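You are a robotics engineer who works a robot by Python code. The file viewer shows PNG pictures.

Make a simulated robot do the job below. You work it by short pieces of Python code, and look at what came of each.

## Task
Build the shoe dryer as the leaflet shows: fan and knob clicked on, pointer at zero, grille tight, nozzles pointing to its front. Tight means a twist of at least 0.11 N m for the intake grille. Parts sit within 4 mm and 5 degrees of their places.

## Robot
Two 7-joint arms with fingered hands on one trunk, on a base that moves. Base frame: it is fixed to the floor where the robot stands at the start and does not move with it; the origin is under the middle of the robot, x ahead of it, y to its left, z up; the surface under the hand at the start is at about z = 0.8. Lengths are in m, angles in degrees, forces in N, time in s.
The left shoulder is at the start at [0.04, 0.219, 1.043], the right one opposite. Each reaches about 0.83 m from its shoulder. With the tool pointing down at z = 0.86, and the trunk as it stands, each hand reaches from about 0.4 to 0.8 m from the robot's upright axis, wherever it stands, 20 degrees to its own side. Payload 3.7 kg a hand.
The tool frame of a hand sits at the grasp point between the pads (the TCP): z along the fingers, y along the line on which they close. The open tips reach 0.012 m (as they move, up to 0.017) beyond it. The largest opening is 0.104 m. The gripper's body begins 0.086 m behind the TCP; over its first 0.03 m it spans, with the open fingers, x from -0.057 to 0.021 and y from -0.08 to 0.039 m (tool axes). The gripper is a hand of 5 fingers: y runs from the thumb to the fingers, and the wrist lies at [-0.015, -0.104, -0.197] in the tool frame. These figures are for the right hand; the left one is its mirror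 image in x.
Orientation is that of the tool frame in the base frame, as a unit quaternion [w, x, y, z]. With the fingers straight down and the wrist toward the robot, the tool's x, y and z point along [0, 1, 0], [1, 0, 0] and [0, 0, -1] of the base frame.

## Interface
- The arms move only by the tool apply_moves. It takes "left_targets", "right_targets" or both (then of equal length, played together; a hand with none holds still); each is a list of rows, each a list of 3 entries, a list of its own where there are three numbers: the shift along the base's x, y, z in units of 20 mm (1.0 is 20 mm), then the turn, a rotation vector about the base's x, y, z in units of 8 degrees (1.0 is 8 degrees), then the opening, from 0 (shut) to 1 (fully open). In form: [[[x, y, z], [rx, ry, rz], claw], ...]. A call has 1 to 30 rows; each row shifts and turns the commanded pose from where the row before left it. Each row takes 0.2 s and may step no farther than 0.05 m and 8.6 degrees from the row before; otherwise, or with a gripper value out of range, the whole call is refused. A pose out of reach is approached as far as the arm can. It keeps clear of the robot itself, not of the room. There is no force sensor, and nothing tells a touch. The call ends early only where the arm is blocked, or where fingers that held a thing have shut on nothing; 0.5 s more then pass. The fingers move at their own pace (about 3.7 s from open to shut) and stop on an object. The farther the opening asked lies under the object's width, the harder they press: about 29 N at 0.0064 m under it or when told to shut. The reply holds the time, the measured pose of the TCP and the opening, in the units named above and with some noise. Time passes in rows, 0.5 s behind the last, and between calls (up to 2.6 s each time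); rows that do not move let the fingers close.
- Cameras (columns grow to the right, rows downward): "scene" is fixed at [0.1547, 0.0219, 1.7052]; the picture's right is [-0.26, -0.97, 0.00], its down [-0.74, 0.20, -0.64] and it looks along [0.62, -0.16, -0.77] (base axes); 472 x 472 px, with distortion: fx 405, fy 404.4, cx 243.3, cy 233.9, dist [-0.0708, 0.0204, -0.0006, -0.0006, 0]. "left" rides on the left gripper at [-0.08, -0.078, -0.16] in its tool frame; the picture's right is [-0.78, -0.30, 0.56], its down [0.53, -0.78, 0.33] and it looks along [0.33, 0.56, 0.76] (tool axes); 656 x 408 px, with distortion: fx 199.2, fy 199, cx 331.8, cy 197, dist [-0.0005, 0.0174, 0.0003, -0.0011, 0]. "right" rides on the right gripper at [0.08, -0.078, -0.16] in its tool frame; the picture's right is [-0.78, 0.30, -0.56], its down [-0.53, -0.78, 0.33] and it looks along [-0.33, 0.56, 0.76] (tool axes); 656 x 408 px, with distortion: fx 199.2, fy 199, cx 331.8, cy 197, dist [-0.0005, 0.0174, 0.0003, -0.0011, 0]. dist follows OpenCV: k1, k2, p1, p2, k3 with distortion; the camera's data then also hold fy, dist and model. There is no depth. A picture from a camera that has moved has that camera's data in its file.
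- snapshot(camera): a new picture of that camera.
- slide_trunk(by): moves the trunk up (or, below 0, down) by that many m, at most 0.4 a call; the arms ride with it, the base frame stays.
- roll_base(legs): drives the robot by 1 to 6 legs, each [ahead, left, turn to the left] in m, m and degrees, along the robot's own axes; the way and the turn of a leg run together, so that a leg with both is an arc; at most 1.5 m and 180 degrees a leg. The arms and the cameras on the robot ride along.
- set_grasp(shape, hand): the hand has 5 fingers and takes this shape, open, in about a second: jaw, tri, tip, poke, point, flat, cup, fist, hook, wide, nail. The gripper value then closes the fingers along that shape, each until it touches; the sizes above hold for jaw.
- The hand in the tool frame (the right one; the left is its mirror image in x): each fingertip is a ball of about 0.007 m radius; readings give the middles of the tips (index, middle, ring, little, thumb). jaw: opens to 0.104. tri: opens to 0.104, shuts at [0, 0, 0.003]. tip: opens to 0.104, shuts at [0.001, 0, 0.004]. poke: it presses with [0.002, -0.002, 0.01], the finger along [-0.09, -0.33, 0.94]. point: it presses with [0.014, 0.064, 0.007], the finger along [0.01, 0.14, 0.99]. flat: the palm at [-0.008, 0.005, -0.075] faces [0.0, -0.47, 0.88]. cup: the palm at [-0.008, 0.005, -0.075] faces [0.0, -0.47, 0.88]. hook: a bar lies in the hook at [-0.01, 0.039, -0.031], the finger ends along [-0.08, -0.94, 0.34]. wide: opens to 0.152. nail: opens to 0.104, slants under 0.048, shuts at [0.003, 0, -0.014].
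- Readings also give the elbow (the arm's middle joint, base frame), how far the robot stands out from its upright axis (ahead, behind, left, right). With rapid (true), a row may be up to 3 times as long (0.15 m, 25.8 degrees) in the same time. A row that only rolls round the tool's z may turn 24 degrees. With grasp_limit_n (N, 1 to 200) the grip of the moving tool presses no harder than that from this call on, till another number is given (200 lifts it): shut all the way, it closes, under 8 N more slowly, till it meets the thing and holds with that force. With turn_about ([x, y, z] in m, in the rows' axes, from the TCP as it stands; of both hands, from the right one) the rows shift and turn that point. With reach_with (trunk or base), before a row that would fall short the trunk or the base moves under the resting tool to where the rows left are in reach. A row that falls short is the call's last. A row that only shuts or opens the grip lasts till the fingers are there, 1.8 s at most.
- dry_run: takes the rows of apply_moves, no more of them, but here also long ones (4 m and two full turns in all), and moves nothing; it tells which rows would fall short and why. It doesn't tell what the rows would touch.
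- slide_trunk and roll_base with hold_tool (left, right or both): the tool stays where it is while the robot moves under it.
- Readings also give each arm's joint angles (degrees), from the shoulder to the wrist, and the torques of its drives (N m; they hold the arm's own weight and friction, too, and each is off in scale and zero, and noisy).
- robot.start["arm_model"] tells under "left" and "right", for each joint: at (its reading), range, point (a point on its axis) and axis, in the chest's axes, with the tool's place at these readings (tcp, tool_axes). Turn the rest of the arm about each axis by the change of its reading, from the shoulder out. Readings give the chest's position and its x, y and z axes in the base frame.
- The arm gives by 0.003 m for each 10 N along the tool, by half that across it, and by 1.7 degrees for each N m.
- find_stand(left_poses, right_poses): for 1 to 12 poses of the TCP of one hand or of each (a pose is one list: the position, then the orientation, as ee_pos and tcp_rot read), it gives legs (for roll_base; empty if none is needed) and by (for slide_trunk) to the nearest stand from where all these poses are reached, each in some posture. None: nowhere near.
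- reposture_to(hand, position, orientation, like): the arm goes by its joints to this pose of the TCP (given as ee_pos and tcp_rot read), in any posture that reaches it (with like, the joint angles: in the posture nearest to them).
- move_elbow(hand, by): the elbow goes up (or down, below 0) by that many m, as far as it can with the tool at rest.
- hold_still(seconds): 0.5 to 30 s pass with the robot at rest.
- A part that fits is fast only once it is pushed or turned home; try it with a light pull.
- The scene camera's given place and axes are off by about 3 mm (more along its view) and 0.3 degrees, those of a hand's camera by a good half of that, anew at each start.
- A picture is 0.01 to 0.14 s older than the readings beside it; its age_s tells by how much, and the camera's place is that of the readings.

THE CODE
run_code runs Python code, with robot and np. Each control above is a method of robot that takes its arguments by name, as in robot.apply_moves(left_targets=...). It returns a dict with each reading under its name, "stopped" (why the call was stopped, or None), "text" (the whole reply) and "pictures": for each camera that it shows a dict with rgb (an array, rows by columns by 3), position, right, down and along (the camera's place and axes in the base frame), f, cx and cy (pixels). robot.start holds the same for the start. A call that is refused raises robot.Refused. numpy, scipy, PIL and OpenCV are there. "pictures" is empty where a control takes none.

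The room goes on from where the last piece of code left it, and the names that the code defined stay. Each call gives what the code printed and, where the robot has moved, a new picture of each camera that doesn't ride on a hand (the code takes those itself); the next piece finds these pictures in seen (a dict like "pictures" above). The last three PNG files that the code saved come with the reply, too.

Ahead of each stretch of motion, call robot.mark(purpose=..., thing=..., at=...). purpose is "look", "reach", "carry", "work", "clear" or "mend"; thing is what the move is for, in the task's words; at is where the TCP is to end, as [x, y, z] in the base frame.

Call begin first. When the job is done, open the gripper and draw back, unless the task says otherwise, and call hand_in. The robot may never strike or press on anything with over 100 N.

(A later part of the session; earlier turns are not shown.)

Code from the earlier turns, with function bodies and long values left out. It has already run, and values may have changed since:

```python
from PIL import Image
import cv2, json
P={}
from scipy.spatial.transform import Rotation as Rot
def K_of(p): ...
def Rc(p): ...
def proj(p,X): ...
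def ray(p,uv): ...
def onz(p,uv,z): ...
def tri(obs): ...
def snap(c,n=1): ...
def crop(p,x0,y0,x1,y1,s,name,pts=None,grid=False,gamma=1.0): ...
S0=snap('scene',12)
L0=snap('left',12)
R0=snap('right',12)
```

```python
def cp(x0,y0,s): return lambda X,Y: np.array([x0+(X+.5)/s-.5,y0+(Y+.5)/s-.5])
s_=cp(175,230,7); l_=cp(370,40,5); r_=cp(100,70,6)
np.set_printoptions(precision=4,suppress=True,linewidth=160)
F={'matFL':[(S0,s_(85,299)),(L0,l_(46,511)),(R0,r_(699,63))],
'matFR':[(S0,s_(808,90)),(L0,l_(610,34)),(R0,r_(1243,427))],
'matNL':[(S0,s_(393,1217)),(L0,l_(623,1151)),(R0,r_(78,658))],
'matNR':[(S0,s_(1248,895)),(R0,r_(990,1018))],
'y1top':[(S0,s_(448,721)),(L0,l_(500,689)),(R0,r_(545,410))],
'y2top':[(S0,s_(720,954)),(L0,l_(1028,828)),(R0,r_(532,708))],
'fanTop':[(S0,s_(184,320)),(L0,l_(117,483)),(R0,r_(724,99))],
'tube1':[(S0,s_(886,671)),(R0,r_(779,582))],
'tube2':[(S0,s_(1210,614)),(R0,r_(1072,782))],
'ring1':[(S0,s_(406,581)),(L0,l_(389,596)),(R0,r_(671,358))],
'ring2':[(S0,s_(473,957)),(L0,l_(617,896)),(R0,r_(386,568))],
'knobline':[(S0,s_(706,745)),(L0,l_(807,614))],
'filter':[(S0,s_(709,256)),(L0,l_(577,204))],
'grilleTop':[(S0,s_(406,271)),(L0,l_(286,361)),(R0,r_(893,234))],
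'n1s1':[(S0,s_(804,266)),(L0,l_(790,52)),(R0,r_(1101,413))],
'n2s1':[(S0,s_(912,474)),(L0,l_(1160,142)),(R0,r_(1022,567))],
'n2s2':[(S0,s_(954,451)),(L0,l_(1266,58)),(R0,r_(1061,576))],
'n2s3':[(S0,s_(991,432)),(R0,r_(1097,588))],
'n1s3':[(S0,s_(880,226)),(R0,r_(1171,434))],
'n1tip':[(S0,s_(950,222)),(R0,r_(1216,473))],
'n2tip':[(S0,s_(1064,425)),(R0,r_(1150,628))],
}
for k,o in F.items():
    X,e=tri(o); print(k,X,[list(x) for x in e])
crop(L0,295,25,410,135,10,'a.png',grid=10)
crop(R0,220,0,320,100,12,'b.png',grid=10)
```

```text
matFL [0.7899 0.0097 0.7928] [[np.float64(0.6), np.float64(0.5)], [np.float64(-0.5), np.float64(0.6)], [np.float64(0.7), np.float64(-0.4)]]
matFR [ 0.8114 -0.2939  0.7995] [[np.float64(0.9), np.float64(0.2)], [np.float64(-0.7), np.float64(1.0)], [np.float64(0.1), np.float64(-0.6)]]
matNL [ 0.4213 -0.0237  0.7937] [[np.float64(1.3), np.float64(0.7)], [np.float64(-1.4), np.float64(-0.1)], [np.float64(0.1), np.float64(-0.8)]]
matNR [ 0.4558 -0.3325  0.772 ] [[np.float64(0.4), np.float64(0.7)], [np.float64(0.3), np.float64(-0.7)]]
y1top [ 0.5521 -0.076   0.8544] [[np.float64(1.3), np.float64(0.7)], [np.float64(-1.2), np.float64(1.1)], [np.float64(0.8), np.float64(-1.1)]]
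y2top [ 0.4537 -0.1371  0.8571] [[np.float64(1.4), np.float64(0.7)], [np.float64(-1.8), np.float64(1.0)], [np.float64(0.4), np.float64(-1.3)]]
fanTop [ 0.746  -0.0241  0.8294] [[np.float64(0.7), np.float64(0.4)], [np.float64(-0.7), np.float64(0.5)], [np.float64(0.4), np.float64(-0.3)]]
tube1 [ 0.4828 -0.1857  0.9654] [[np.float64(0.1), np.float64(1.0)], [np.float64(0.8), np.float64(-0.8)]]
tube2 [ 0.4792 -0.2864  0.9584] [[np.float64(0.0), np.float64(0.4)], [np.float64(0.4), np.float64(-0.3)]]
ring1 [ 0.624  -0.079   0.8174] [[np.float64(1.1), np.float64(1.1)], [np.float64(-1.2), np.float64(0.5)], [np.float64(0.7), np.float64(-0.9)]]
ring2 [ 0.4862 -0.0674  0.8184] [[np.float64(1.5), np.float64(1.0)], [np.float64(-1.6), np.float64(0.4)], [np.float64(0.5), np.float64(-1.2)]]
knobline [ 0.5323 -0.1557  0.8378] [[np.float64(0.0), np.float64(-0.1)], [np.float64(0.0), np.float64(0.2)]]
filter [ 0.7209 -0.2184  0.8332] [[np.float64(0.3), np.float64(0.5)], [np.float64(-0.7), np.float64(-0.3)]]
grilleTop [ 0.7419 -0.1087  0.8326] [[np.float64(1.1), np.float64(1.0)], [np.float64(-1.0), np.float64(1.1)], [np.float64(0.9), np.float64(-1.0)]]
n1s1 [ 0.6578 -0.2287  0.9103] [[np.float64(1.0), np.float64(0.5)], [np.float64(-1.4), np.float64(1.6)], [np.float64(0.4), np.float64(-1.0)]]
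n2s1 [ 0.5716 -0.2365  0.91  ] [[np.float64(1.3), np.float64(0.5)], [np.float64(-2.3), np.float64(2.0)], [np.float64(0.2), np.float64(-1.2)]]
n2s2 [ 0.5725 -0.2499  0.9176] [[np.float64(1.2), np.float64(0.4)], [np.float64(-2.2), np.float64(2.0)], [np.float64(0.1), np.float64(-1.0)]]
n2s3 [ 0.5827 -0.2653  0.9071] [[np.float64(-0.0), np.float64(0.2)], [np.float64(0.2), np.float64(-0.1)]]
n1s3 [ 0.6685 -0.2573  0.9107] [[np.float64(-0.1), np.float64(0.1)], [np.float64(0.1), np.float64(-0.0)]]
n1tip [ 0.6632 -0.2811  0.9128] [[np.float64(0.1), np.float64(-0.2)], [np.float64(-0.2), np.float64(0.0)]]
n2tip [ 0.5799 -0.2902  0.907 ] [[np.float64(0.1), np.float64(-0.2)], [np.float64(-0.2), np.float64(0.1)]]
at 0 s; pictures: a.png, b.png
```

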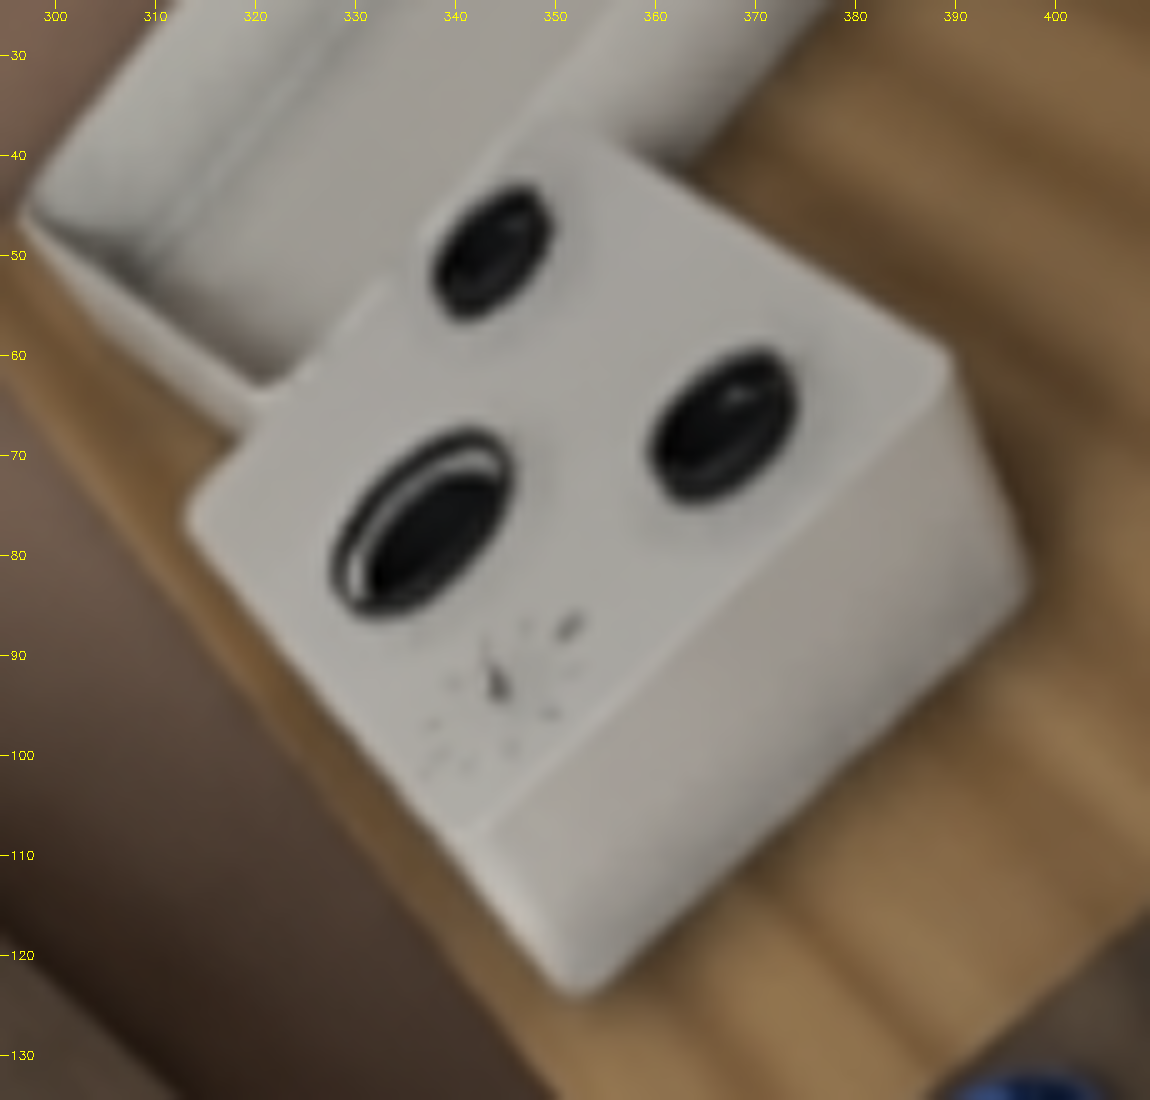

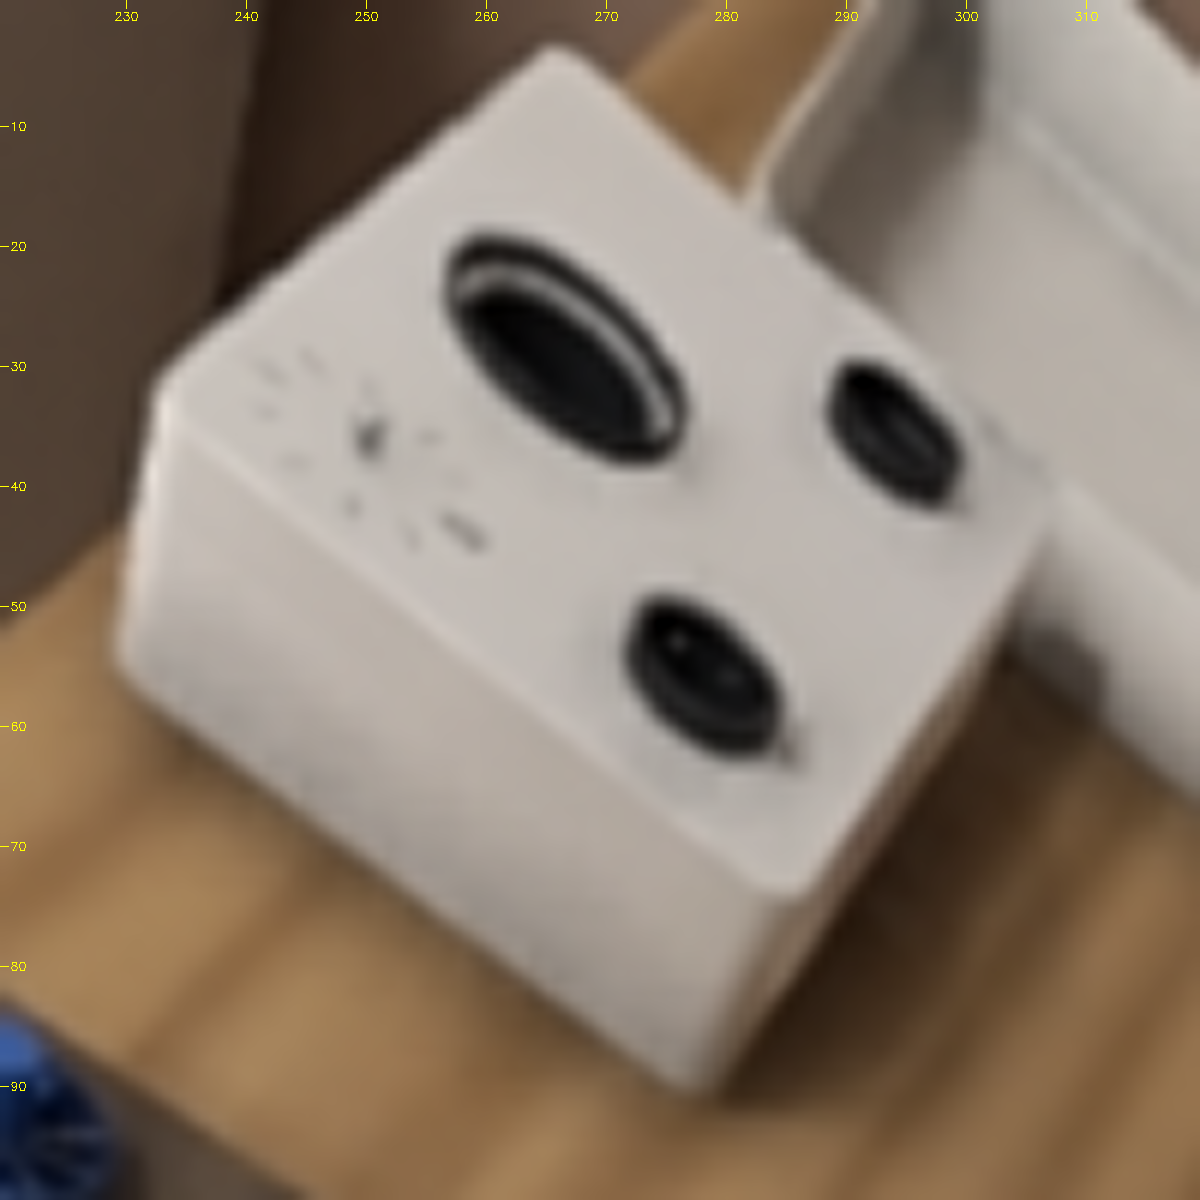

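```python
sb=cp(135,145,12); lb=cp(295,25,10); rb=cp(220,0,12)
sf=cp(0,0,3); lf=cp(0,0,2)
G={'well':[(S0,sb(445,533)),(L0,lb(423,518)),(R0,rb(566,346))],
'sockN':[(S0,sb(815,672)),(L0,lb(721,418)),(R0,rb(706,667))],
'sockF':[(S0,sb(643,256)),(L0,lb(491,246)),(R0,rb(898,428))],
'shaft':[(S0,sb(467,808)),(L0,lb(499,690)),(R0,rb(368,441))],
'zero':[(S0,sb(573,789)),(L0,lb(570,626)),(R0,rb(464,532))],
'cNRtop':[(S0,sb(1050,785)),(L0,lb(948,375)),(R0,rb(790,890))],
'cNRbot':[(S0,sb(1050,985)),(L0,lb(1027,595)),(R0,rb(700,1097))],
'cNLbot':[(S0,sb(400,1155)),(L0,lb(575,998)),(R0,rb(117,665))],
'cFLtop':[(S0,sb(145,285)),(L0,lb(185,515)),(R0,rb(555,45))],
'tabNL':[(S0,sf(655,1292)),(L0,lf(977,614)),(R0,lf(114,373))],
'tabFL':[(S0,sf(363,312)),(L0,lf(581,105))],
'cab1':[(S0,sf(186,615)),(L0,lf(529,275))],
'cab2':[(S0,sf(154,268)),(L0,lf(487,143))],
'leafBL':[(S0,cp(285,130,6)(43,552)),(L0,lf(967,52)),(R0,cp(270,100,8)(407,272))],
'leafBR':[(S0,cp(285,130,6)(484,1314)),(R0,cp(270,100,8)(73,1134))],
'leafTL':[(S0,cp(285,130,6)(424,63)),(R0,cp(270,100,8)(1104,103))],
}
for k,o in G.items():
    X,e=tri(o); print(k,X,np.array(e).ravel())
print('table',onz(S0,[sf(655,1292),sf(363,312),sf(795,232),sf(1368,1012)],0.795))
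print('floor L',onz(L0,[lf(735,412),lf(678,315),lf(712,285),lf(620,490)],0.0))
print('floor S',onz(S0,[sf(335,725),sf(465,695),sf(1060,1150),sf(1195,1410)],0.0))
print('floor R',onz(R0,[lf(545,530),lf(440,810)],0.0))
# top-down maps
def ortho(p,z,xr,yr,res):
    xs=np.arange(xr[1],xr[0],-res); ys=np.arange(yr[1],yr[0],-res)
    XX,YY=np.meshgrid(xs,ys,indexing='ij')
    Pn=np.stack([XX.ravel(),YY.ravel(),np.full(XX.size,z)],1)
    uv=proj(p,Pn); c=(Pn-p['position'])@Rc(p).T
    bad=(c[:,2]<=0)|(np.hypot(c[:,0],c[:,1])/np.abs(c[:,2])>2.2)
    uv[bad]=-10
    return cv2.remap(p['rgb'],uv[:,0].reshape(XX.shape).astype(np.float32),uv[:,1].reshape(XX.shape).astype(np.float32),cv2.INTER_CUBIC)
def orthog(p,z,xr,yr,res,step,name=None,gamma=1,lines=True):
    im=ortho(p,z,xr,yr,res).copy()
    if gamma!=1: im=(255*(im/255.)**gamma).astype(np.uint8)
    ov=im.copy()
    for x in np.arange(np.ceil(xr[0]/step)*step,xr[1],step):
        r=int(round((xr[1]-x)/res)); cv2.line(ov,(0,r),(im.shape[1] if lines else 8,r),(255,255,0),1); 
    for y in np.arange(np.ceil(yr[0]/step)*step,yr[1],step):
        c=int(round((yr[1]-y)/res)); cv2.line(ov,(c,0),(c,im.shape[0] if lines else 8),(255,255,0),1); 
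    im=cv2.addWeighted(im,0.7,ov,0.3,0)
    for x in np.arange(np.ceil(xr[0]/step)*step,xr[1],step):
        r=int(round((xr[1]-x)/res)); cv2.putText(im,f'{x:.2f}',(2,r-2),0,0.4,(255,255,0),1)
    for y in np.arange(np.ceil(yr[0]/step)*step,yr[1],step):
        c=int(round((yr[1]-y)/res)); cv2.putText(im,f'{y:.2f}',(c+2,12),0,0.4,(255,255,0),1)
    if name: Image.fromarray(im).save(name)
    return im
orthog(S0,0.797,(0.3,1.7),(-0.7,0.6),0.00125,0.1,'a.png')
orthog(L0,0.0,(-0.6,1.9),(-0.7,1.8),0.0025,0.2,'b.png')
orthog(R0,0.0,(-0.6,1.9),(-1.0,1.5),0.0025,0.2,'c.png');
```

```text
well [1.0372 0.0028 0.8723] [ 0.6  0.6 -0.5  1.   0.9 -0.5]
sockN [ 0.9642 -0.0751  0.8754] [ 0.5  0.5 -0.5  0.9  0.7 -0.5]
sockF [ 1.1246 -0.0615  0.8741] [ 0.5  0.5 -0.4  0.8  0.6 -0.4]
shaft [0.9495 0.0118 0.868 ] [ 0.4  0.4 -0.3  0.8  0.7 -0.5]
zero [ 0.9519 -0.0137  0.8657] [ 0.5  0.2 -0.1  1.   0.6 -0.7]
cNRtop [ 0.924  -0.1226  0.8666] [ 0.5  0.  -0.3  0.5  0.1 -0.2]
cNRbot [ 0.9316 -0.1222  0.7869] [ 0.8 -0.2 -0.4  0.8 -0.1 -0.3]
cNLbot [0.9153 0.0445 0.79  ] [ 0.2  0.3  0.1  0.6  0.6 -0.6]
cFLtop [1.1542 0.0657 0.8679] [ 0.2  0.6 -0.2  0.7  0.8 -0.5]
tabNL [0.3772 0.0163 0.785 ] [ 0.8  0.2 -0.8  0.9  1.3 -0.7]
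tabFL [1.6787 0.1257 0.79  ] [ 1.3 -0.4 -0.6  0.9]
cab1 [1.0356 0.3131 0.8946] [ 0.  -0.  -0.   0.1]
cab2 [1.6807 0.3721 0.8953] [-0.2  0.1  0.1 -0.1]
leafBL [ 0.8847 -0.3245  0.798 ] [ 0.7  0.6 -1.2  0.2  0.1 -0.2]
leafBR [ 0.4641 -0.3656  0.7856] [ 0.4  0.7  0.2 -0.6]
leafTL [ 0.8968 -0.4754  1.0625] [ 0.3 -0.1 -0.3 -0.1]
table [[ 0.3757  0.0179  0.795 ]
 [ 1.6692  0.1305  0.795 ]
 [ 1.7147 -0.4908  0.795 ]
 [ 0.4287 -0.5911  0.795 ]]
floor L [[1.0671 0.3138 0.    ]
 [1.613  0.3486 0.    ]
 [1.6314 0.1604 0.    ]
 [1.044  0.8695 0.    ]]
floor S [[ 1.6494  0.3628  0.    ]
 [ 1.6593  0.1256  0.    ]
 [ 0.6032 -0.5788  0.    ]
 [ 0.2498 -0.6072  0.    ]]
floor R [[ 0.5559 -0.5919  0.    ]
 [-0.0648 -0.6564  0.    ]]
at 0 s; pictures: a.png, b.png, c.png
```

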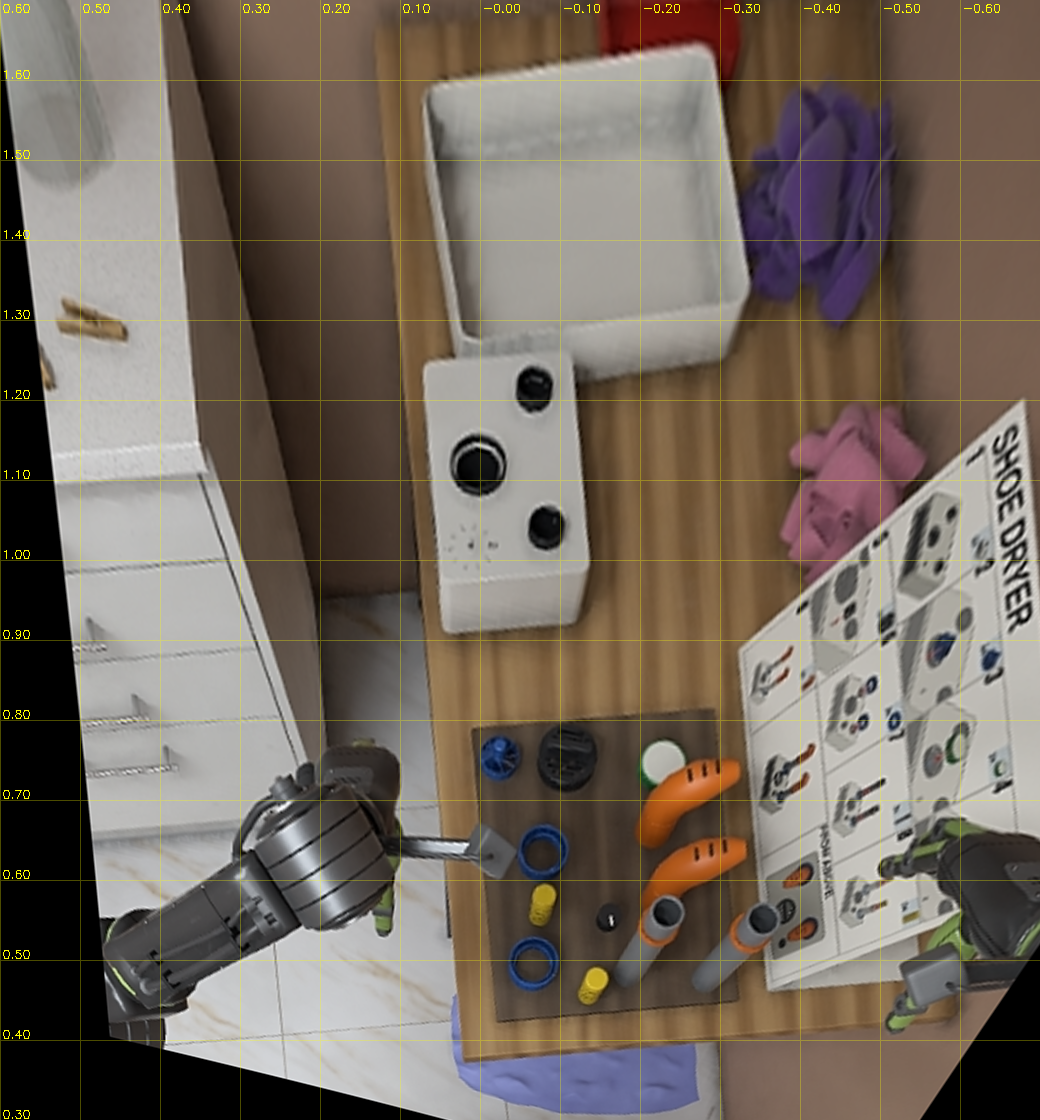

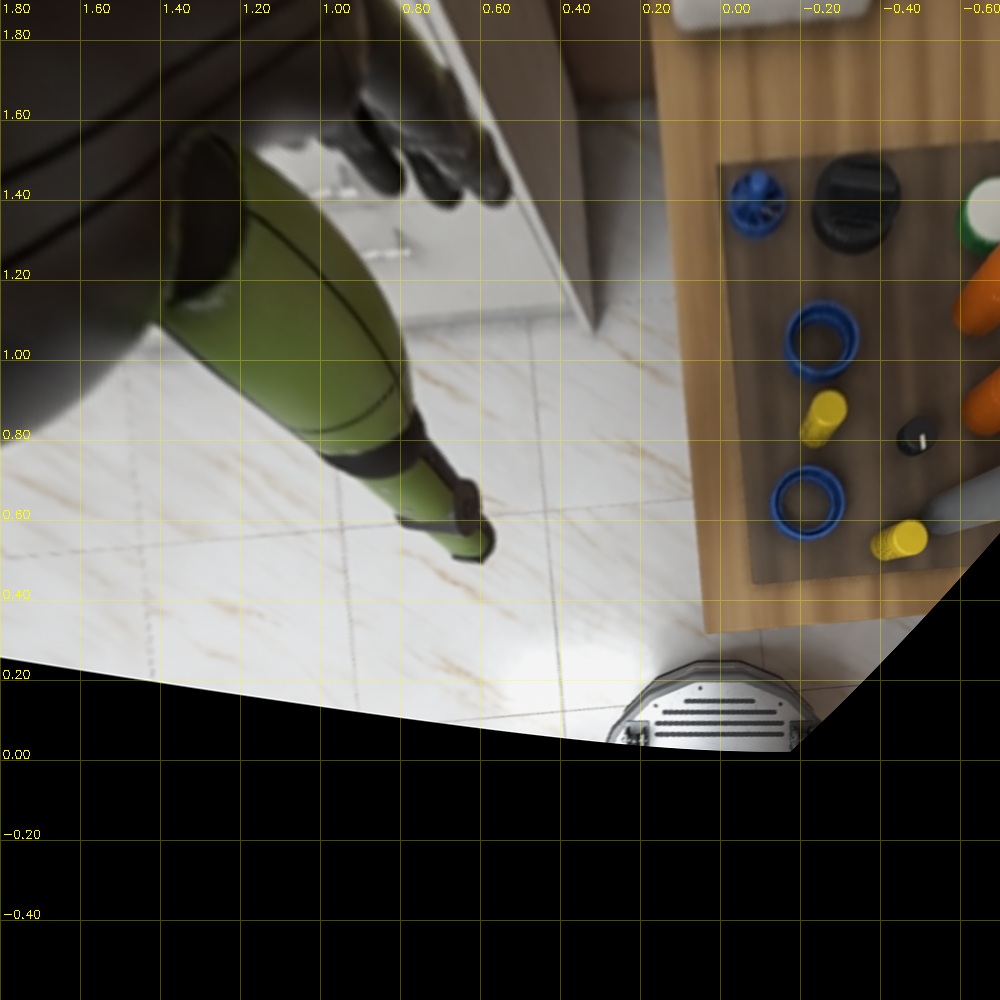

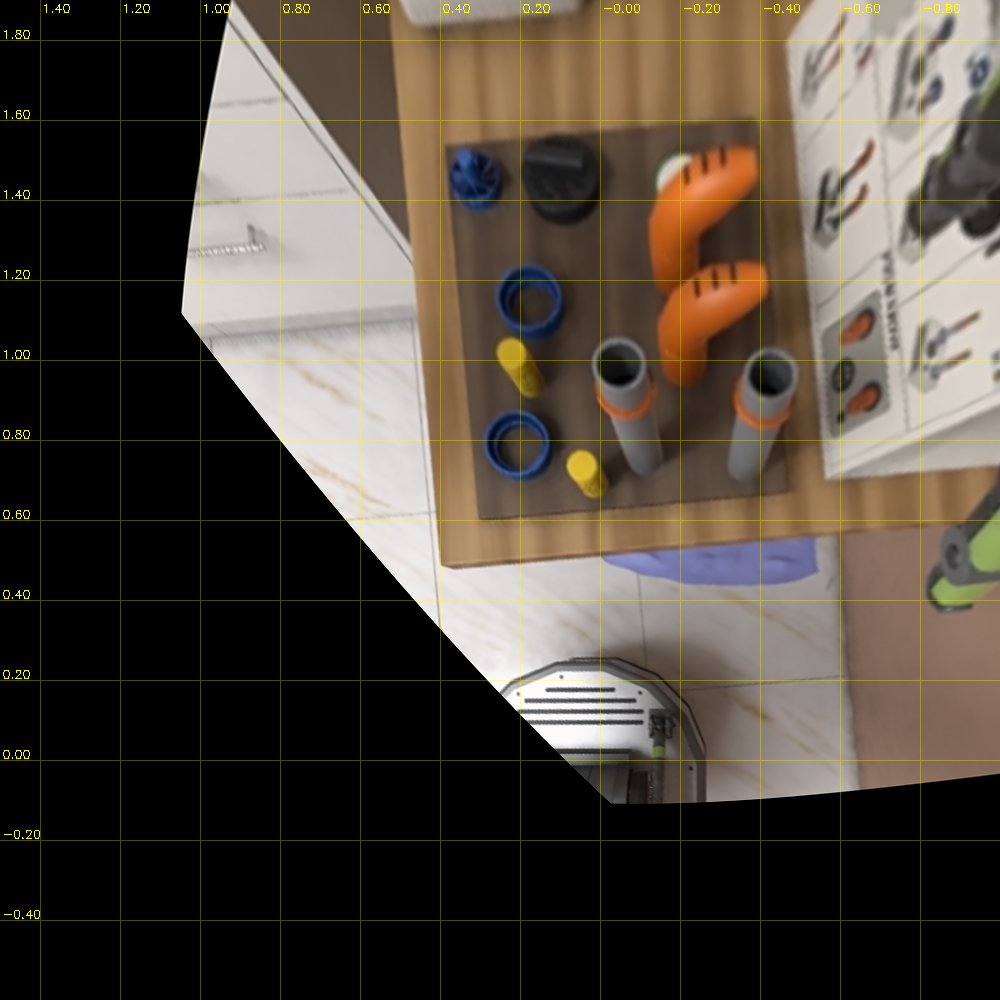

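```python
from scipy.optimize import least_squares
AM=robot.start['arm_model']
def rodr(a,t):
    x,y,z=a; c=np.cos(t); s=np.sin(t); C=1-c
    return np.array([[c+x*x*C,x*y*C-z*s,x*z*C+y*s],[y*x*C+z*s,c+y*y*C,y*z*C-x*s],[z*x*C-y*s,z*y*C+x*s,c+z*z*C]])
AMn={h:dict(at=np.array(AM[h]['at']),rng=np.array(AM[h]['range']),pt=np.array(AM[h]['point']),ax=np.array(AM[h]['axis'])/np.linalg.norm(AM[h]['axis'],axis=1,keepdims=True),tcp=np.array(AM[h]['tcp']),R=np.array(AM[h]['tool_axes']).T) for h in AM}
def fk(h,q):
    m=AMn[h]; R=np.eye(3); t=np.zeros(3); pts=[];axs=[]
    for i in range(7):
        p=m['pt'][i]; pts.append(R@p+t); axs.append(R@m['ax'][i])
        Ri=rodr(m['ax'][i],np.radians(q[i]-m['at'][i]))
        t=R@(p-Ri@p)+t; R=R@Ri
    return R@m['tcp']+t,R@m['R'],np.array(pts),np.array(axs)
def ik(h,p,R,q0,margin=3,it=60):
    m=AMn[h]; q=np.array(q0,float); lo=m['rng'][:,0]+margin; hi=m['rng'][:,1]-margin
    q=np.clip(q,lo,hi); mid=(lo+hi)/2; half=(hi-lo)/2
    for k in range(it):
        pp,RR,pts,axs=fk(h,q)
        e=np.r_[p-pp,0.2*Rot.from_matrix(R@RR.T).as_rotvec()]
        J=np.r_[np.cross(axs,pp-pts).T,0.2*axs.T]
        w=1-0.98*np.abs((q-mid)/half)**6
        Jw=J*w; A=np.linalg.inv(Jw@J.T+1e-4*np.eye(6))
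        dq=Jw.T@A@e
        if k<it-15:
            g=-0.25*((q-mid)/half)**5; dq+= g-Jw.T@A@(J@g)
        elif np.linalg.norm(e)<2e-4: break
        n=np.abs(dq).max(); 
        if n>0.3: dq*=0.3/n
        q=np.clip(q+np.degrees(dq),lo,hi)
    return q,np.linalg.norm(e)
RD=np.array([[0,1,0],[1,0,0],[0,0,-1.]])
def Rz(d): return rodr((0,0,1),np.radians(d))
def Rdown(yaw): return Rz(yaw)@RD
import time
t0=time.time()
for cz in (1.1,1.22):
  for (a,l) in [(0.45,0.35),(0.6,0.35),(0.5,0.15),(0.65,0.15),(0.5,-0.05),(0.65,-0.05),(0.5,-0.25),(0.65,-0.25)]:
    p=np.array([a,l,0.87-cz]); best=[]
    q0,e=ik('left',p,Rdown(-20),[60,40,-40,70,30,-60,30])
    ok=[]
    for sgn in(1,-1):
        q=q0
        for yaw in range(-20,sgn*200,sgn*15):
            q,e=ik('left',p,Rdown(yaw),q,it=30)
            if e>1e-3: break
            ok.append(yaw)
    print(cz,a,l,(min(ok),max(ok)) if ok else None,q0.round(),fk('left',q0)[2][3].round(2))
print(time.time()-t0)
```

```text
1.1 0.45 0.35 (-185, 130) [ 34.  79. -35. 114.  74. -58.  12.] [ 0.09  0.53 -0.05]
1.1 0.6 0.35 (-80, 115) [ 61.  52. -49.  77.  71. -65.  -4.] [ 0.23  0.46 -0.09]
1.1 0.5 0.15 (-185, 130) [ 66.  48. -67. 113.  53. -73.  42.] [ 0.25  0.44 -0.08]
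1.1 0.65 0.15 (-80, 85) [ 70.  28. -60.  71.  56. -67.  17.] [ 0.31  0.35 -0.09]
1.1 0.5 -0.05 (-155, 85) [ 80.  16. -84.  98.  48. -77.  64.] [ 0.35  0.29 -0.05]
1.1 0.65 -0.05 (-65, 25) [ 78.   1. -73.  53.  51. -64.  32.] [ 0.35  0.21 -0.06]
1.1 0.5 -0.25 None [ 85. -20. -90.  56.  52. -70.  64.] [ 0.33  0.09 -0.03]
1.1 0.65 -0.25 None [ 84. -20. -91.  27.  60. -53.  43.] [ 0.33  0.09 -0.03]
1.22 0.45 0.35 (-185, 130) [ 22.  72. -39. 107.  62. -44.  11.] [ 0.09  0.52 -0.1 ]
1.22 0.6 0.35 (-65, 115) [ 47.  47. -45.  70.  67. -54. -11.] [ 0.22  0.44 -0.14]
1.22 0.5 0.15 (-185, 115) [ 43.  42. -57. 106.  37. -65.  36.] [ 0.21  0.42 -0.17]
1.22 0.65 0.15 (-65, 70) [ 57.  23. -55.  63.  47. -56.  12.] [ 0.29  0.33 -0.15]
1.22 0.5 -0.05 (-140, 70) [ 55.  13. -74.  91.  26. -74.  54.] [ 0.3   0.27 -0.18]
1.22 0.65 -0.05 (-50, 10) [ 67.  -3. -72.  42.  44. -52.  30.] [ 0.33  0.19 -0.12]
1.22 0.5 -0.25 None [ 67. -20. -90.  47.  36. -62.  63.] [ 0.31  0.09 -0.11]
1.22 0.65 -0.25 None [ 71. -20. -91.  24.  46. -44.  48.] [ 0.31  0.09 -0.1 ]
1.1318495273590088
at 0 s; pictures: none, as the robot has not moved
```

```python
print('shelf',tri([(S0,sf(998,231)),(R0,lf(1229,158))]))
print('shelf2',tri([(S0,sf(1352,300)),(R0,lf(1036,243))]))
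print('shelf3',tri([(S0,sf(1050,250)),(R0,lf(1187,177))]))
TU=np.array([np.cos(np.radians(5)),np.sin(np.radians(5))]); TV=np.array([-TU[1],TU[0]]); TO=np.array([0.376,0.018])
sites={'fan':(0.746,-0.024,0.83),'filter':(0.735,-0.225,0.81),'grille':(0.742,-0.109,0.83),'knob':(0.54,-0.158,0.815),'ring1':(0.624,-0.079,0.815),'ring2':(0.486,-0.067,0.815),'y1':(0.552,-0.076,0.845),'y2':(0.454,-0.137,0.845),'t1':(0.483,-0.186,0.93),'t2':(0.479,-0.286,0.93),'n1':(0.655,-0.2,0.87),'n2':(0.57,-0.21,0.87),'well':(1.037,0.003,0.89),'shaft':(0.95,0.012,0.89),'sN':(0.964,-0.075,0.88),'sF':(1.125,-0.062,0.88),'sNhi':(0.964,-0.075,1.12),'sFhi':(1.125,-0.062,1.12)}
def scan(u,v,hd,cz):
    b=np.r_[TO+u*TU+v*TV,cz]; print('stand',b,hd)
    for k,P_ in sites.items():
        p=Rz(-hd)@(np.array(P_)-b)
        nat=np.degrees(np.arctan2(p[1]+0.219,p[0]-0.04)); nat=int(round(nat/10)*10)
        q0,e=ik('right',p,Rdown(nat+10),[40,60,40,90,-40,60,-30])
        ok=[]
        for sgn in(1,-1):
            q=q0
            for yaw in range(nat+10,nat+sgn*200,sgn*10):
                q,e=ik('right',p,Rdown(yaw),q,it=30)
                if e>1e-3: break
                ok.append(yaw+hd)
        print(' ',k,p.round(2),'nat',nat+hd,(min(ok),max(ok)) if ok else None,q0.round(),'elb',(Rz(hd)@fk('right',q0)[2][3]+b).round(2))
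scan(0.33,0.40,-40,1.2)
scan(0.33,0.38,-50,1.2)
```

```text
shelf (array([ 0.6074, -0.3397,  1.363 ]), [array([64.9, 30.9]), array([   6.4, -168.6])])
shelf2 (array([ 0.7474, -0.5744,  1.2573]), [array([-0.1,  0. ]), array([0.1, 0.1])])
shelf3 (array([ 0.6308, -0.3721,  1.3465]), [array([55.3, 22.7]), array([ -16.2, -105.1])])
stand [0.6699 0.4452 1.2   ] -40
  fan [ 0.36 -0.31 -0.37] nat -60 (-50, -10) [  -9.   63.  -19.  131. -160.   67. -119.] elb [0.37 0.04 1.05]
  filter [ 0.48 -0.47 -0.39] nat -70 (-200, -40) [  40.   73.  -64.   92. -138.   42. -122.] elb [ 0.43 -0.02  1.12]
  grille [ 0.41 -0.38 -0.37] nat -60 (-250, -20) [   5.   75.  -31.  117. -148.   52. -120.] elb [0.38 0.   1.11]
  knob [ 0.29 -0.55 -0.38] nat -90 (-280, -60) [ -45.   48.   34.  114. -149.   58. -134.] elb [0.3  0.15 1.04]
  ring1 [ 0.3  -0.43 -0.38] nat -80 (-70, -40) [ -39.   45.   21.  128. -160.   65. -131.] elb [0.32 0.16 1.02]
  ring2 [ 0.19 -0.51 -0.38] nat -100 (-90, -70) [ -48.   21.   44.  129. -158.   66. -143.] elb [0.32 0.29 0.99]
  y1 [ 0.24 -0.48 -0.36] nat -90 (-90, -50) [ -47.   34.   38.  133. -155.   70. -137.] elb [0.3  0.22 1.02]
  y2 [ 0.21 -0.58 -0.36] nat -110 (-300, -70) [ -49.   36.   48.  120. -152.   70. -130.] elb [0.3  0.21 1.03]
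  t1 [ 0.26 -0.6  -0.27] nat -100 (-290, -70) [ -45.   49.   58.  117. -137.   77. -140.] elb [0.3  0.15 1.06]
  t2 [ 0.32 -0.68 -0.27] nat -100 (-200, -70) [   6.  113.  -51.   92. -110.   23. -109.] elb [0.37 0.02 1.31]
  n1 [ 0.4  -0.5  -0.33] nat -80 (-270, 20) [   7.   92.  -35.  109. -139.   45. -105.] elb [ 0.37 -0.    1.2 ]
  n2 [ 0.34 -0.57 -0.33] nat -90 (-190, -60) [ -41.   62.   34.  109. -140.   62. -130.] elb [0.32 0.08 1.09]
  well [ 0.57 -0.1  -0.31] nat -30 (-150, 0) [  84.   35. -102.   92. -126.   48. -126.] elb [ 0.66 -0.05  1.17]
  shaft [ 0.49 -0.15 -0.31] nat -30 (-220, 0) [  76.   50.  -94.  111. -134.   54. -125.] elb [ 0.57 -0.06  1.15]
  sN [ 0.56 -0.21 -0.32] nat -40 (-180, -10) [  79.   48.  -97.   96. -129.   49. -126.] elb [ 0.58 -0.06  1.16]
  sF [ 0.67 -0.1  -0.32] nat -30 (-90, -20) [  84.   18. -106.   54. -100.   38. -154.] elb [ 0.74 -0.    1.16]
  sNhi [ 0.56 -0.21 -0.08] nat -40 (-160, -10) [ 107.   49.  -92.   96. -101.   70. -140.] elb [ 0.58 -0.06  1.27]
  sFhi [ 0.67 -0.1  -0.08] nat -30 (-90, -20) [ 103.   19.  -93.   55.  -92.   63. -162.] elb [ 0.73 -0.    1.27]
stand [0.6716 0.4253 1.2   ] -50
  fan [ 0.39 -0.23 -0.37] nat -50 (-240, 0) [  23.   63.  -52.  127. -154.   61. -126.] elb [0.37 0.02 1.06]
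  filter [ 0.54 -0.37 -0.39] nat -70 (-190, -40) [  61.   61.  -86.   89. -138.   44. -120.] elb [ 0.42 -0.03  1.12]
  grille [ 0.45 -0.29 -0.37] nat -60 (-250, -20) [  42.   66.  -68.  114. -148.   55. -119.] elb [ 0.38 -0.01  1.1 ]
  knob [ 0.36 -0.48 -0.38] nat -90 (-280, -50) [ -33.   68.    9.  114. -152.   55. -116.] elb [0.27 0.1  1.09]
  ring1 [ 0.36 -0.36 -0.38] nat -70 (-60, -30) [ -24.   59.   -0.  125. -155.   59. -132.] elb [0.29 0.12 1.04]
  ring2 [ 0.26 -0.46 -0.38] nat -100 None [ -43.   34.   30.  130. -161.   68. -134.] elb [0.28 0.26 1.  ]
  y1 [ 0.31 -0.41 -0.36] nat -90 (-280, -50) [ -41.   54.   20.  133. -158.   70. -121.] elb [0.26 0.17 1.05]
  y2 [ 0.29 -0.53 -0.36] nat -100 (-230, -60) [ -45.   48.   37.  120. -148.   64. -133.] elb [0.26 0.2  1.05]
  t1 [ 0.35 -0.54 -0.27] nat -100 (-290, -60) [ -39.   63.   42.  118. -137.   74. -129.] elb [0.26 0.12 1.09]
  t2 [ 0.42 -0.6  -0.27] nat -100 (-220, -70) [  38.   93.  -54.   93. -120.   49. -123.] elb [0.29 0.04 1.21]
  n1 [ 0.47 -0.41 -0.33] nat -70 (-260, -40) [  40.   77.  -58.  106. -133.   49. -129.] elb [0.34 0.01 1.14]
  n2 [ 0.42 -0.49 -0.33] nat -90 (-160, 10) [ -41.  103.    6.  109. -140.   41.  -90.] elb [0.33 0.01 1.24]
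  well [ 0.56  0.01 -0.31] nat -30 (-130, 0) [  86.   19. -106.   84. -122.   45. -128.] elb [ 0.66 -0.03  1.18]
  shaft [ 0.5  -0.05 -0.31] nat -30 (-220, 0) [  82.   35. -101.  105. -132.   52. -124.] elb [ 0.58 -0.06  1.16]
  sN [ 0.57 -0.1  -0.32] nat -40 (-160, -10) [  83.   33. -103.   89. -126.   47. -126.] elb [ 0.59 -0.06  1.16]
  sF [ 0.66  0.03 -0.32] nat -30 (-70, -20) [  82.   -0. -104.   40.  -94.   39. -164.] elb [0.75 0.03 1.15]
  sNhi [ 0.57 -0.1  -0.08] nat -40 (-150, -10) [ 107.   34.  -93.   90.  -99.   67. -140.] elb [ 0.58 -0.05  1.28]
  sFhi [ 0.66  0.03 -0.08] nat -30 (-70, -20) [ 102.    1.  -90.   41.  -90.   63. -168.] elb [0.74 0.03 1.27]
at 0 s; pictures: none, as the robot has not moved
```

```python
QS=[40,60,-45,90,50,-55,25]
def scan(u,v,hd,cz):
    b=np.r_[TO+u*TU+v*TV,cz]; print('stand',b,hd)
    for k,P_ in sites.items():
        p=Rz(-hd)@(np.array(P_)-b)
        nat=np.degrees(np.arctan2(p[1]+0.219,p[0]-0.04)); nat=int(round(nat/10)*10)
        q0,e=ik('right',p,Rdown(nat+10),QS)
        ok=[]
        for sgn in(1,-1):
            q=q0
            for yaw in range(nat+10,nat+sgn*200,sgn*10):
                q,e=ik('right',p,Rdown(yaw),q,it=30)
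                if e>1e-3: break
                ok.append(yaw+hd)
        print(' ',k,p.round(2),'nat',nat+hd,(min(ok),max(ok)) if ok else None,q0.round(),'elb',(Rz(hd)@fk('right',q0)[2][3]+b).round(2))
scan(0.35,0.38,-35,1.2)
scan(0.35,0.38,-25,1.2)
print('shelf',tri([(S0,sf(998,231)),(R0,lf(1100,-30))]))
for z in (1.35,1.4,1.45): print(z,onz(S0,[sf(998,231),sf(1416,160),sf(770,0)],z),onz(R0,[lf(1229,158)],z))
```

```text
stand [0.6915 0.4271 1.2   ] -35
  fan [ 0.3  -0.34 -0.37] nat -55 (-135, 95) [  4.  90. -51. 137.   7. -53.  93.] elb [ 0.43 -0.04  1.19]
  filter [ 0.41 -0.51 -0.39] nat -75 (-195, 105) [ 10.  83. -41. 101.  34. -43.  75.] elb [ 0.44 -0.04  1.15]
  grille [ 0.35 -0.41 -0.37] nat -65 (-155, 55) [  7.  91. -48. 125.  19. -48.  91.] elb [ 0.43 -0.04  1.19]
  knob [ 0.21 -0.57 -0.38] nat -95 (-195, 95) [  40.  109. -100.  118.    5.  -37.  125.] elb [0.38 0.01 1.26]
  ring1 [ 0.23 -0.45 -0.38] nat -85 (-165, 105) [ 20. 102. -82. 133.  -1. -54. 127.] elb [ 0.41 -0.02  1.24]
  ring2 [ 0.12 -0.52 -0.38] nat -115 (-185, 75) [  48.  114. -119.  132.   -2.  -56.  143.] elb [0.35 0.03 1.27]
  y1 [ 0.17 -0.49 -0.36] nat -95 (-165, 95) [  41.  115. -105.  136.   -2.  -50.  129.] elb [0.36 0.03 1.29]
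  y2 [ 0.13 -0.6  -0.36] nat -115 (-205, 75) [  52.  121. -111.  122.   14.  -41.  125.] elb [0.34 0.07 1.29]
  t1 [ 0.18 -0.62 -0.27] nat -105 (-255, 85) [ 43. 128. -89. 120.  40. -32.  96.] elb [0.35 0.08 1.33]
  t2 [ 0.23 -0.71 -0.27] nat -105 (-245, 25) [ 25. 118. -74.  98.  63. -23.  80.] elb [0.39 0.02 1.33]
  n1 [ 0.33 -0.53 -0.33] nat -85 (-185, 105) [ 21. 104. -61. 117.  32. -40.  97.] elb [ 0.41 -0.02  1.26]
  n2 [ 0.27 -0.59 -0.33] nat -95 (-205, 95) [ 33. 111. -80. 115.  30. -35. 104.] elb [0.38 0.01 1.28]
  well [ 0.53 -0.15 -0.31] nat -25 (-165, 155) [ 53.  42. -61. 103.  44. -66.  35.] elb [ 0.65 -0.05  1.06]
  shaft [ 0.45 -0.19 -0.31] nat -35 (-135, 155) [ 45.  55. -60. 122.  36. -71.  53.] elb [ 0.58 -0.06  1.07]
  sN [ 0.51 -0.25 -0.32] nat -35 (-175, 155) [ 44.  56. -53. 106.  45. -62.  37.] elb [ 0.57 -0.06  1.07]
  sF [ 0.64 -0.15 -0.32] nat -25 (-115, 45) [ 59.  28. -58.  71.  49. -60.  16.] elb [ 0.73 -0.03  1.06]
  sNhi [ 0.51 -0.25 -0.08] nat -35 (-165, 105) [ 95.  60. -75. 107.  76. -79.  37.] elb [ 0.59 -0.09  1.22]
  sFhi [ 0.64 -0.15 -0.08] nat -25 (-115, 45) [ 93.  31. -71.  72.  73. -75.  20.] elb [ 0.74 -0.06  1.22]
stand [0.6915 0.4271 1.2   ] -25
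  fan [ 0.24 -0.39 -0.37] nat -65 None [ 11.  98. -72. 141.  -4. -61. 120.] elb [ 0.5  -0.07  1.23]
  filter [ 0.31 -0.57 -0.39] nat -75 (-195, 115) [ 16.  99. -66. 105.  21. -31. 106.] elb [ 0.5  -0.07  1.23]
  grille [ 0.27 -0.46 -0.37] nat -75 (-155, 115) [ 20. 101. -73. 130.  10. -52. 118.] elb [ 0.49 -0.07  1.25]
  knob [ 0.11 -0.59 -0.38] nat -105 (-195, 85) [  54.  118. -120.  120.    4.  -41.  134.] elb [0.41 0.   1.27]
  ring1 [ 0.15 -0.49 -0.38] nat -95 (-145, 95) [  38.  108. -109.  135.   -4.  -60.  142.] elb [ 0.46 -0.04  1.26]
  ring2 [ 0.02 -0.53 -0.38] nat -115 (-195, -55) [  56.  125. -136.  131.  -10.  -52.  149.] elb [0.39 0.03 1.28]
  y1 [ 0.09 -0.51 -0.36] nat -105 (-185, 85) [  51.  124. -123.  138.   -4.  -53.  139.] elb [0.4  0.02 1.3 ]
  y2 [ 0.02 -0.61 -0.36] nat -115 (-215, 75) [  57.  133. -125.  121.    6.  -36.  131.] elb [0.37 0.07 1.3 ]
  t1 [ 0.07 -0.64 -0.27] nat -115 (-255, 75) [  40.  137. -100.  121.   33.  -30.  117.] elb [0.41 0.06 1.37]
  t2 [ 0.11 -0.74 -0.27] nat -105 (-245, 25) [ 30. 126. -94.  98.  54. -11.  93.] elb [0.44 0.01 1.35]
  n1 [ 0.23 -0.58 -0.33] nat -85 (-185, 105) [ 40. 115. -89. 119.  23. -34. 108.] elb [ 0.44 -0.02  1.29]
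  n2 [ 0.16 -0.63 -0.33] nat -95 (-245, 95) [  47.  122. -102.  116.   22.  -30.  111.] elb [0.41 0.01 1.3 ]
  well [ 0.49 -0.24 -0.31] nat -25 (-155, 165) [ 45.  56. -55. 112.  43. -65.  42.] elb [ 0.65 -0.08  1.07]
  shaft [ 0.41 -0.27 -0.31] nat -35 (-125, 155) [ 33.  69. -51. 130.  35. -69.  60.] elb [ 0.58 -0.08  1.1 ]
  sN [ 0.46 -0.34 -0.32] nat -45 (-145, 145) [ 33.  69. -47. 116.  38. -64.  58.] elb [ 0.58 -0.08  1.1 ]
  sF [ 0.6  -0.26 -0.32] nat -25 (-135, 65) [ 52.  43. -54.  83.  49. -60.  23.] elb [ 0.73 -0.06  1.06]
  sNhi [ 0.46 -0.34 -0.08] nat -45 (-165, 115) [ 97.  74. -74. 116.  72. -86.  51.] elb [ 0.6  -0.1   1.22]
  sFhi [ 0.6  -0.26 -0.08] nat -25 (-135, 65) [ 93.  48. -72.  84.  74. -76.  25.] elb [ 0.75 -0.08  1.22]
shelf (array([ 0.7619, -0.3558,  1.3347]), [array([26. , -3.6]), array([-28.9, -22. ])])
1.35 [[ 0.7362 -0.2909  1.35  ]
 [ 0.758  -0.5893  1.35  ]
 [ 1.0992 -0.261   1.35  ]] [[ 0.6706 -0.5216  1.35  ]]
1.4 [[ 0.6544 -0.2469  1.4   ]
 [ 0.6731 -0.5032  1.4   ]
 [ 0.9663 -0.2212  1.4   ]] [[ 1.0988 -0.8537  1.4   ]]
1.45 [[ 0.5725 -0.2028  1.45  ]
 [ 0.5881 -0.4172  1.45  ]
 [ 0.8333 -0.1814  1.45  ]] [[ 1.527  -1.1858  1.45  ]]
at 0 s; pictures: none, as the robot has not moved
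```

```python
def show(r,keys=('time_s','stopped','robot x, y, heading','chest position','left_ee_pos','left_tcp_rot','right_ee_pos','right_tcp_rot','right_gripper_width','right_joint angles','right_elbow')):
    for k in keys: print(k,r.get(k))
robot.mark(purpose='reach',thing='fan',at=[0.84,-0.02,1.147])
r=robot.roll_base(legs=[[0.084,0.501,-33]])
print(r['text'])
S1=snap('scene',8); L1=snap('left',8); R1=snap('right',8)
print(S1['position'],S1['along'])
crop(S1,0,0,472,472,3,'a.png'); crop(L1,0,0,656,408,2,'b.png'); crop(R1,0,0,656,408,2,'c.png');
```

```text
time_s: 3.1
left_ee_pos: [0.6716, 0.2352, 1.0677]
left_tcp_rot: [-0.002, 0.884, 0.468, 0.0]
left_gripper_width: 0.1035
left_shape: jaw
left_fingertips: [[-0.0056, 0.0575, 0.0028], [0.0111, 0.0593, 0.0041], [0.028, 0.0607, 0.0003], [0.0433, 0.0569, -0.0197], [-0.001, -0.0591, 0.003]]
left_joint angles: [95.9, 23.4, -53.3, 100.0, 63.3, -115.2, 61.1]
left_joint torques: [15.93, 3.71, 5.44, -0.35, -0.64, 0.45, -0.41]
left_elbow: [0.6844, 0.5197, 1.0856]
right_ee_pos: [0.3585, -0.0363, 1.1469]
right_tcp_rot: [-0.001, 0.883, 0.469, 0.002]
right_gripper_width: 0.1037
right_shape: jaw
right_fingertips: [[0.0061, 0.0579, 0.0038], [-0.0105, 0.0586, 0.0042], [-0.0281, 0.0594, 0.0009], [-0.0426, 0.0569, -0.0185], [0.0001, -0.0584, 0.0022]]
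right_joint angles: [3.5, 124.7, 34.7, 106.5, -63.5, 78.7, -146.1]
right_joint torques: [5.18, 6.82, 6.18, -4.61, -0.49, -0.83, -0.19]
right_elbow: [-0.0052, 0.0195, 1.2346]
trunk travel left (down, up): [-0.28, 0.192]
robot x, y, heading: [0.2227, 0.4382, -34.2]
stands out: [0.562, 0.408, 0.402, 0.555]
chest position: [0.2203, 0.4344, 1.0413]
chest axes: [[0.8283, -0.5603, -0.0006], [0.5603, 0.8283, 0.0021], [-0.0007, -0.0021, 1.0]]
[0.1547 0.0219 1.7052] [ 0.6154 -0.1642 -0.7709]
at 3 s; pictures: scene, a.png, b.png, c.png
```

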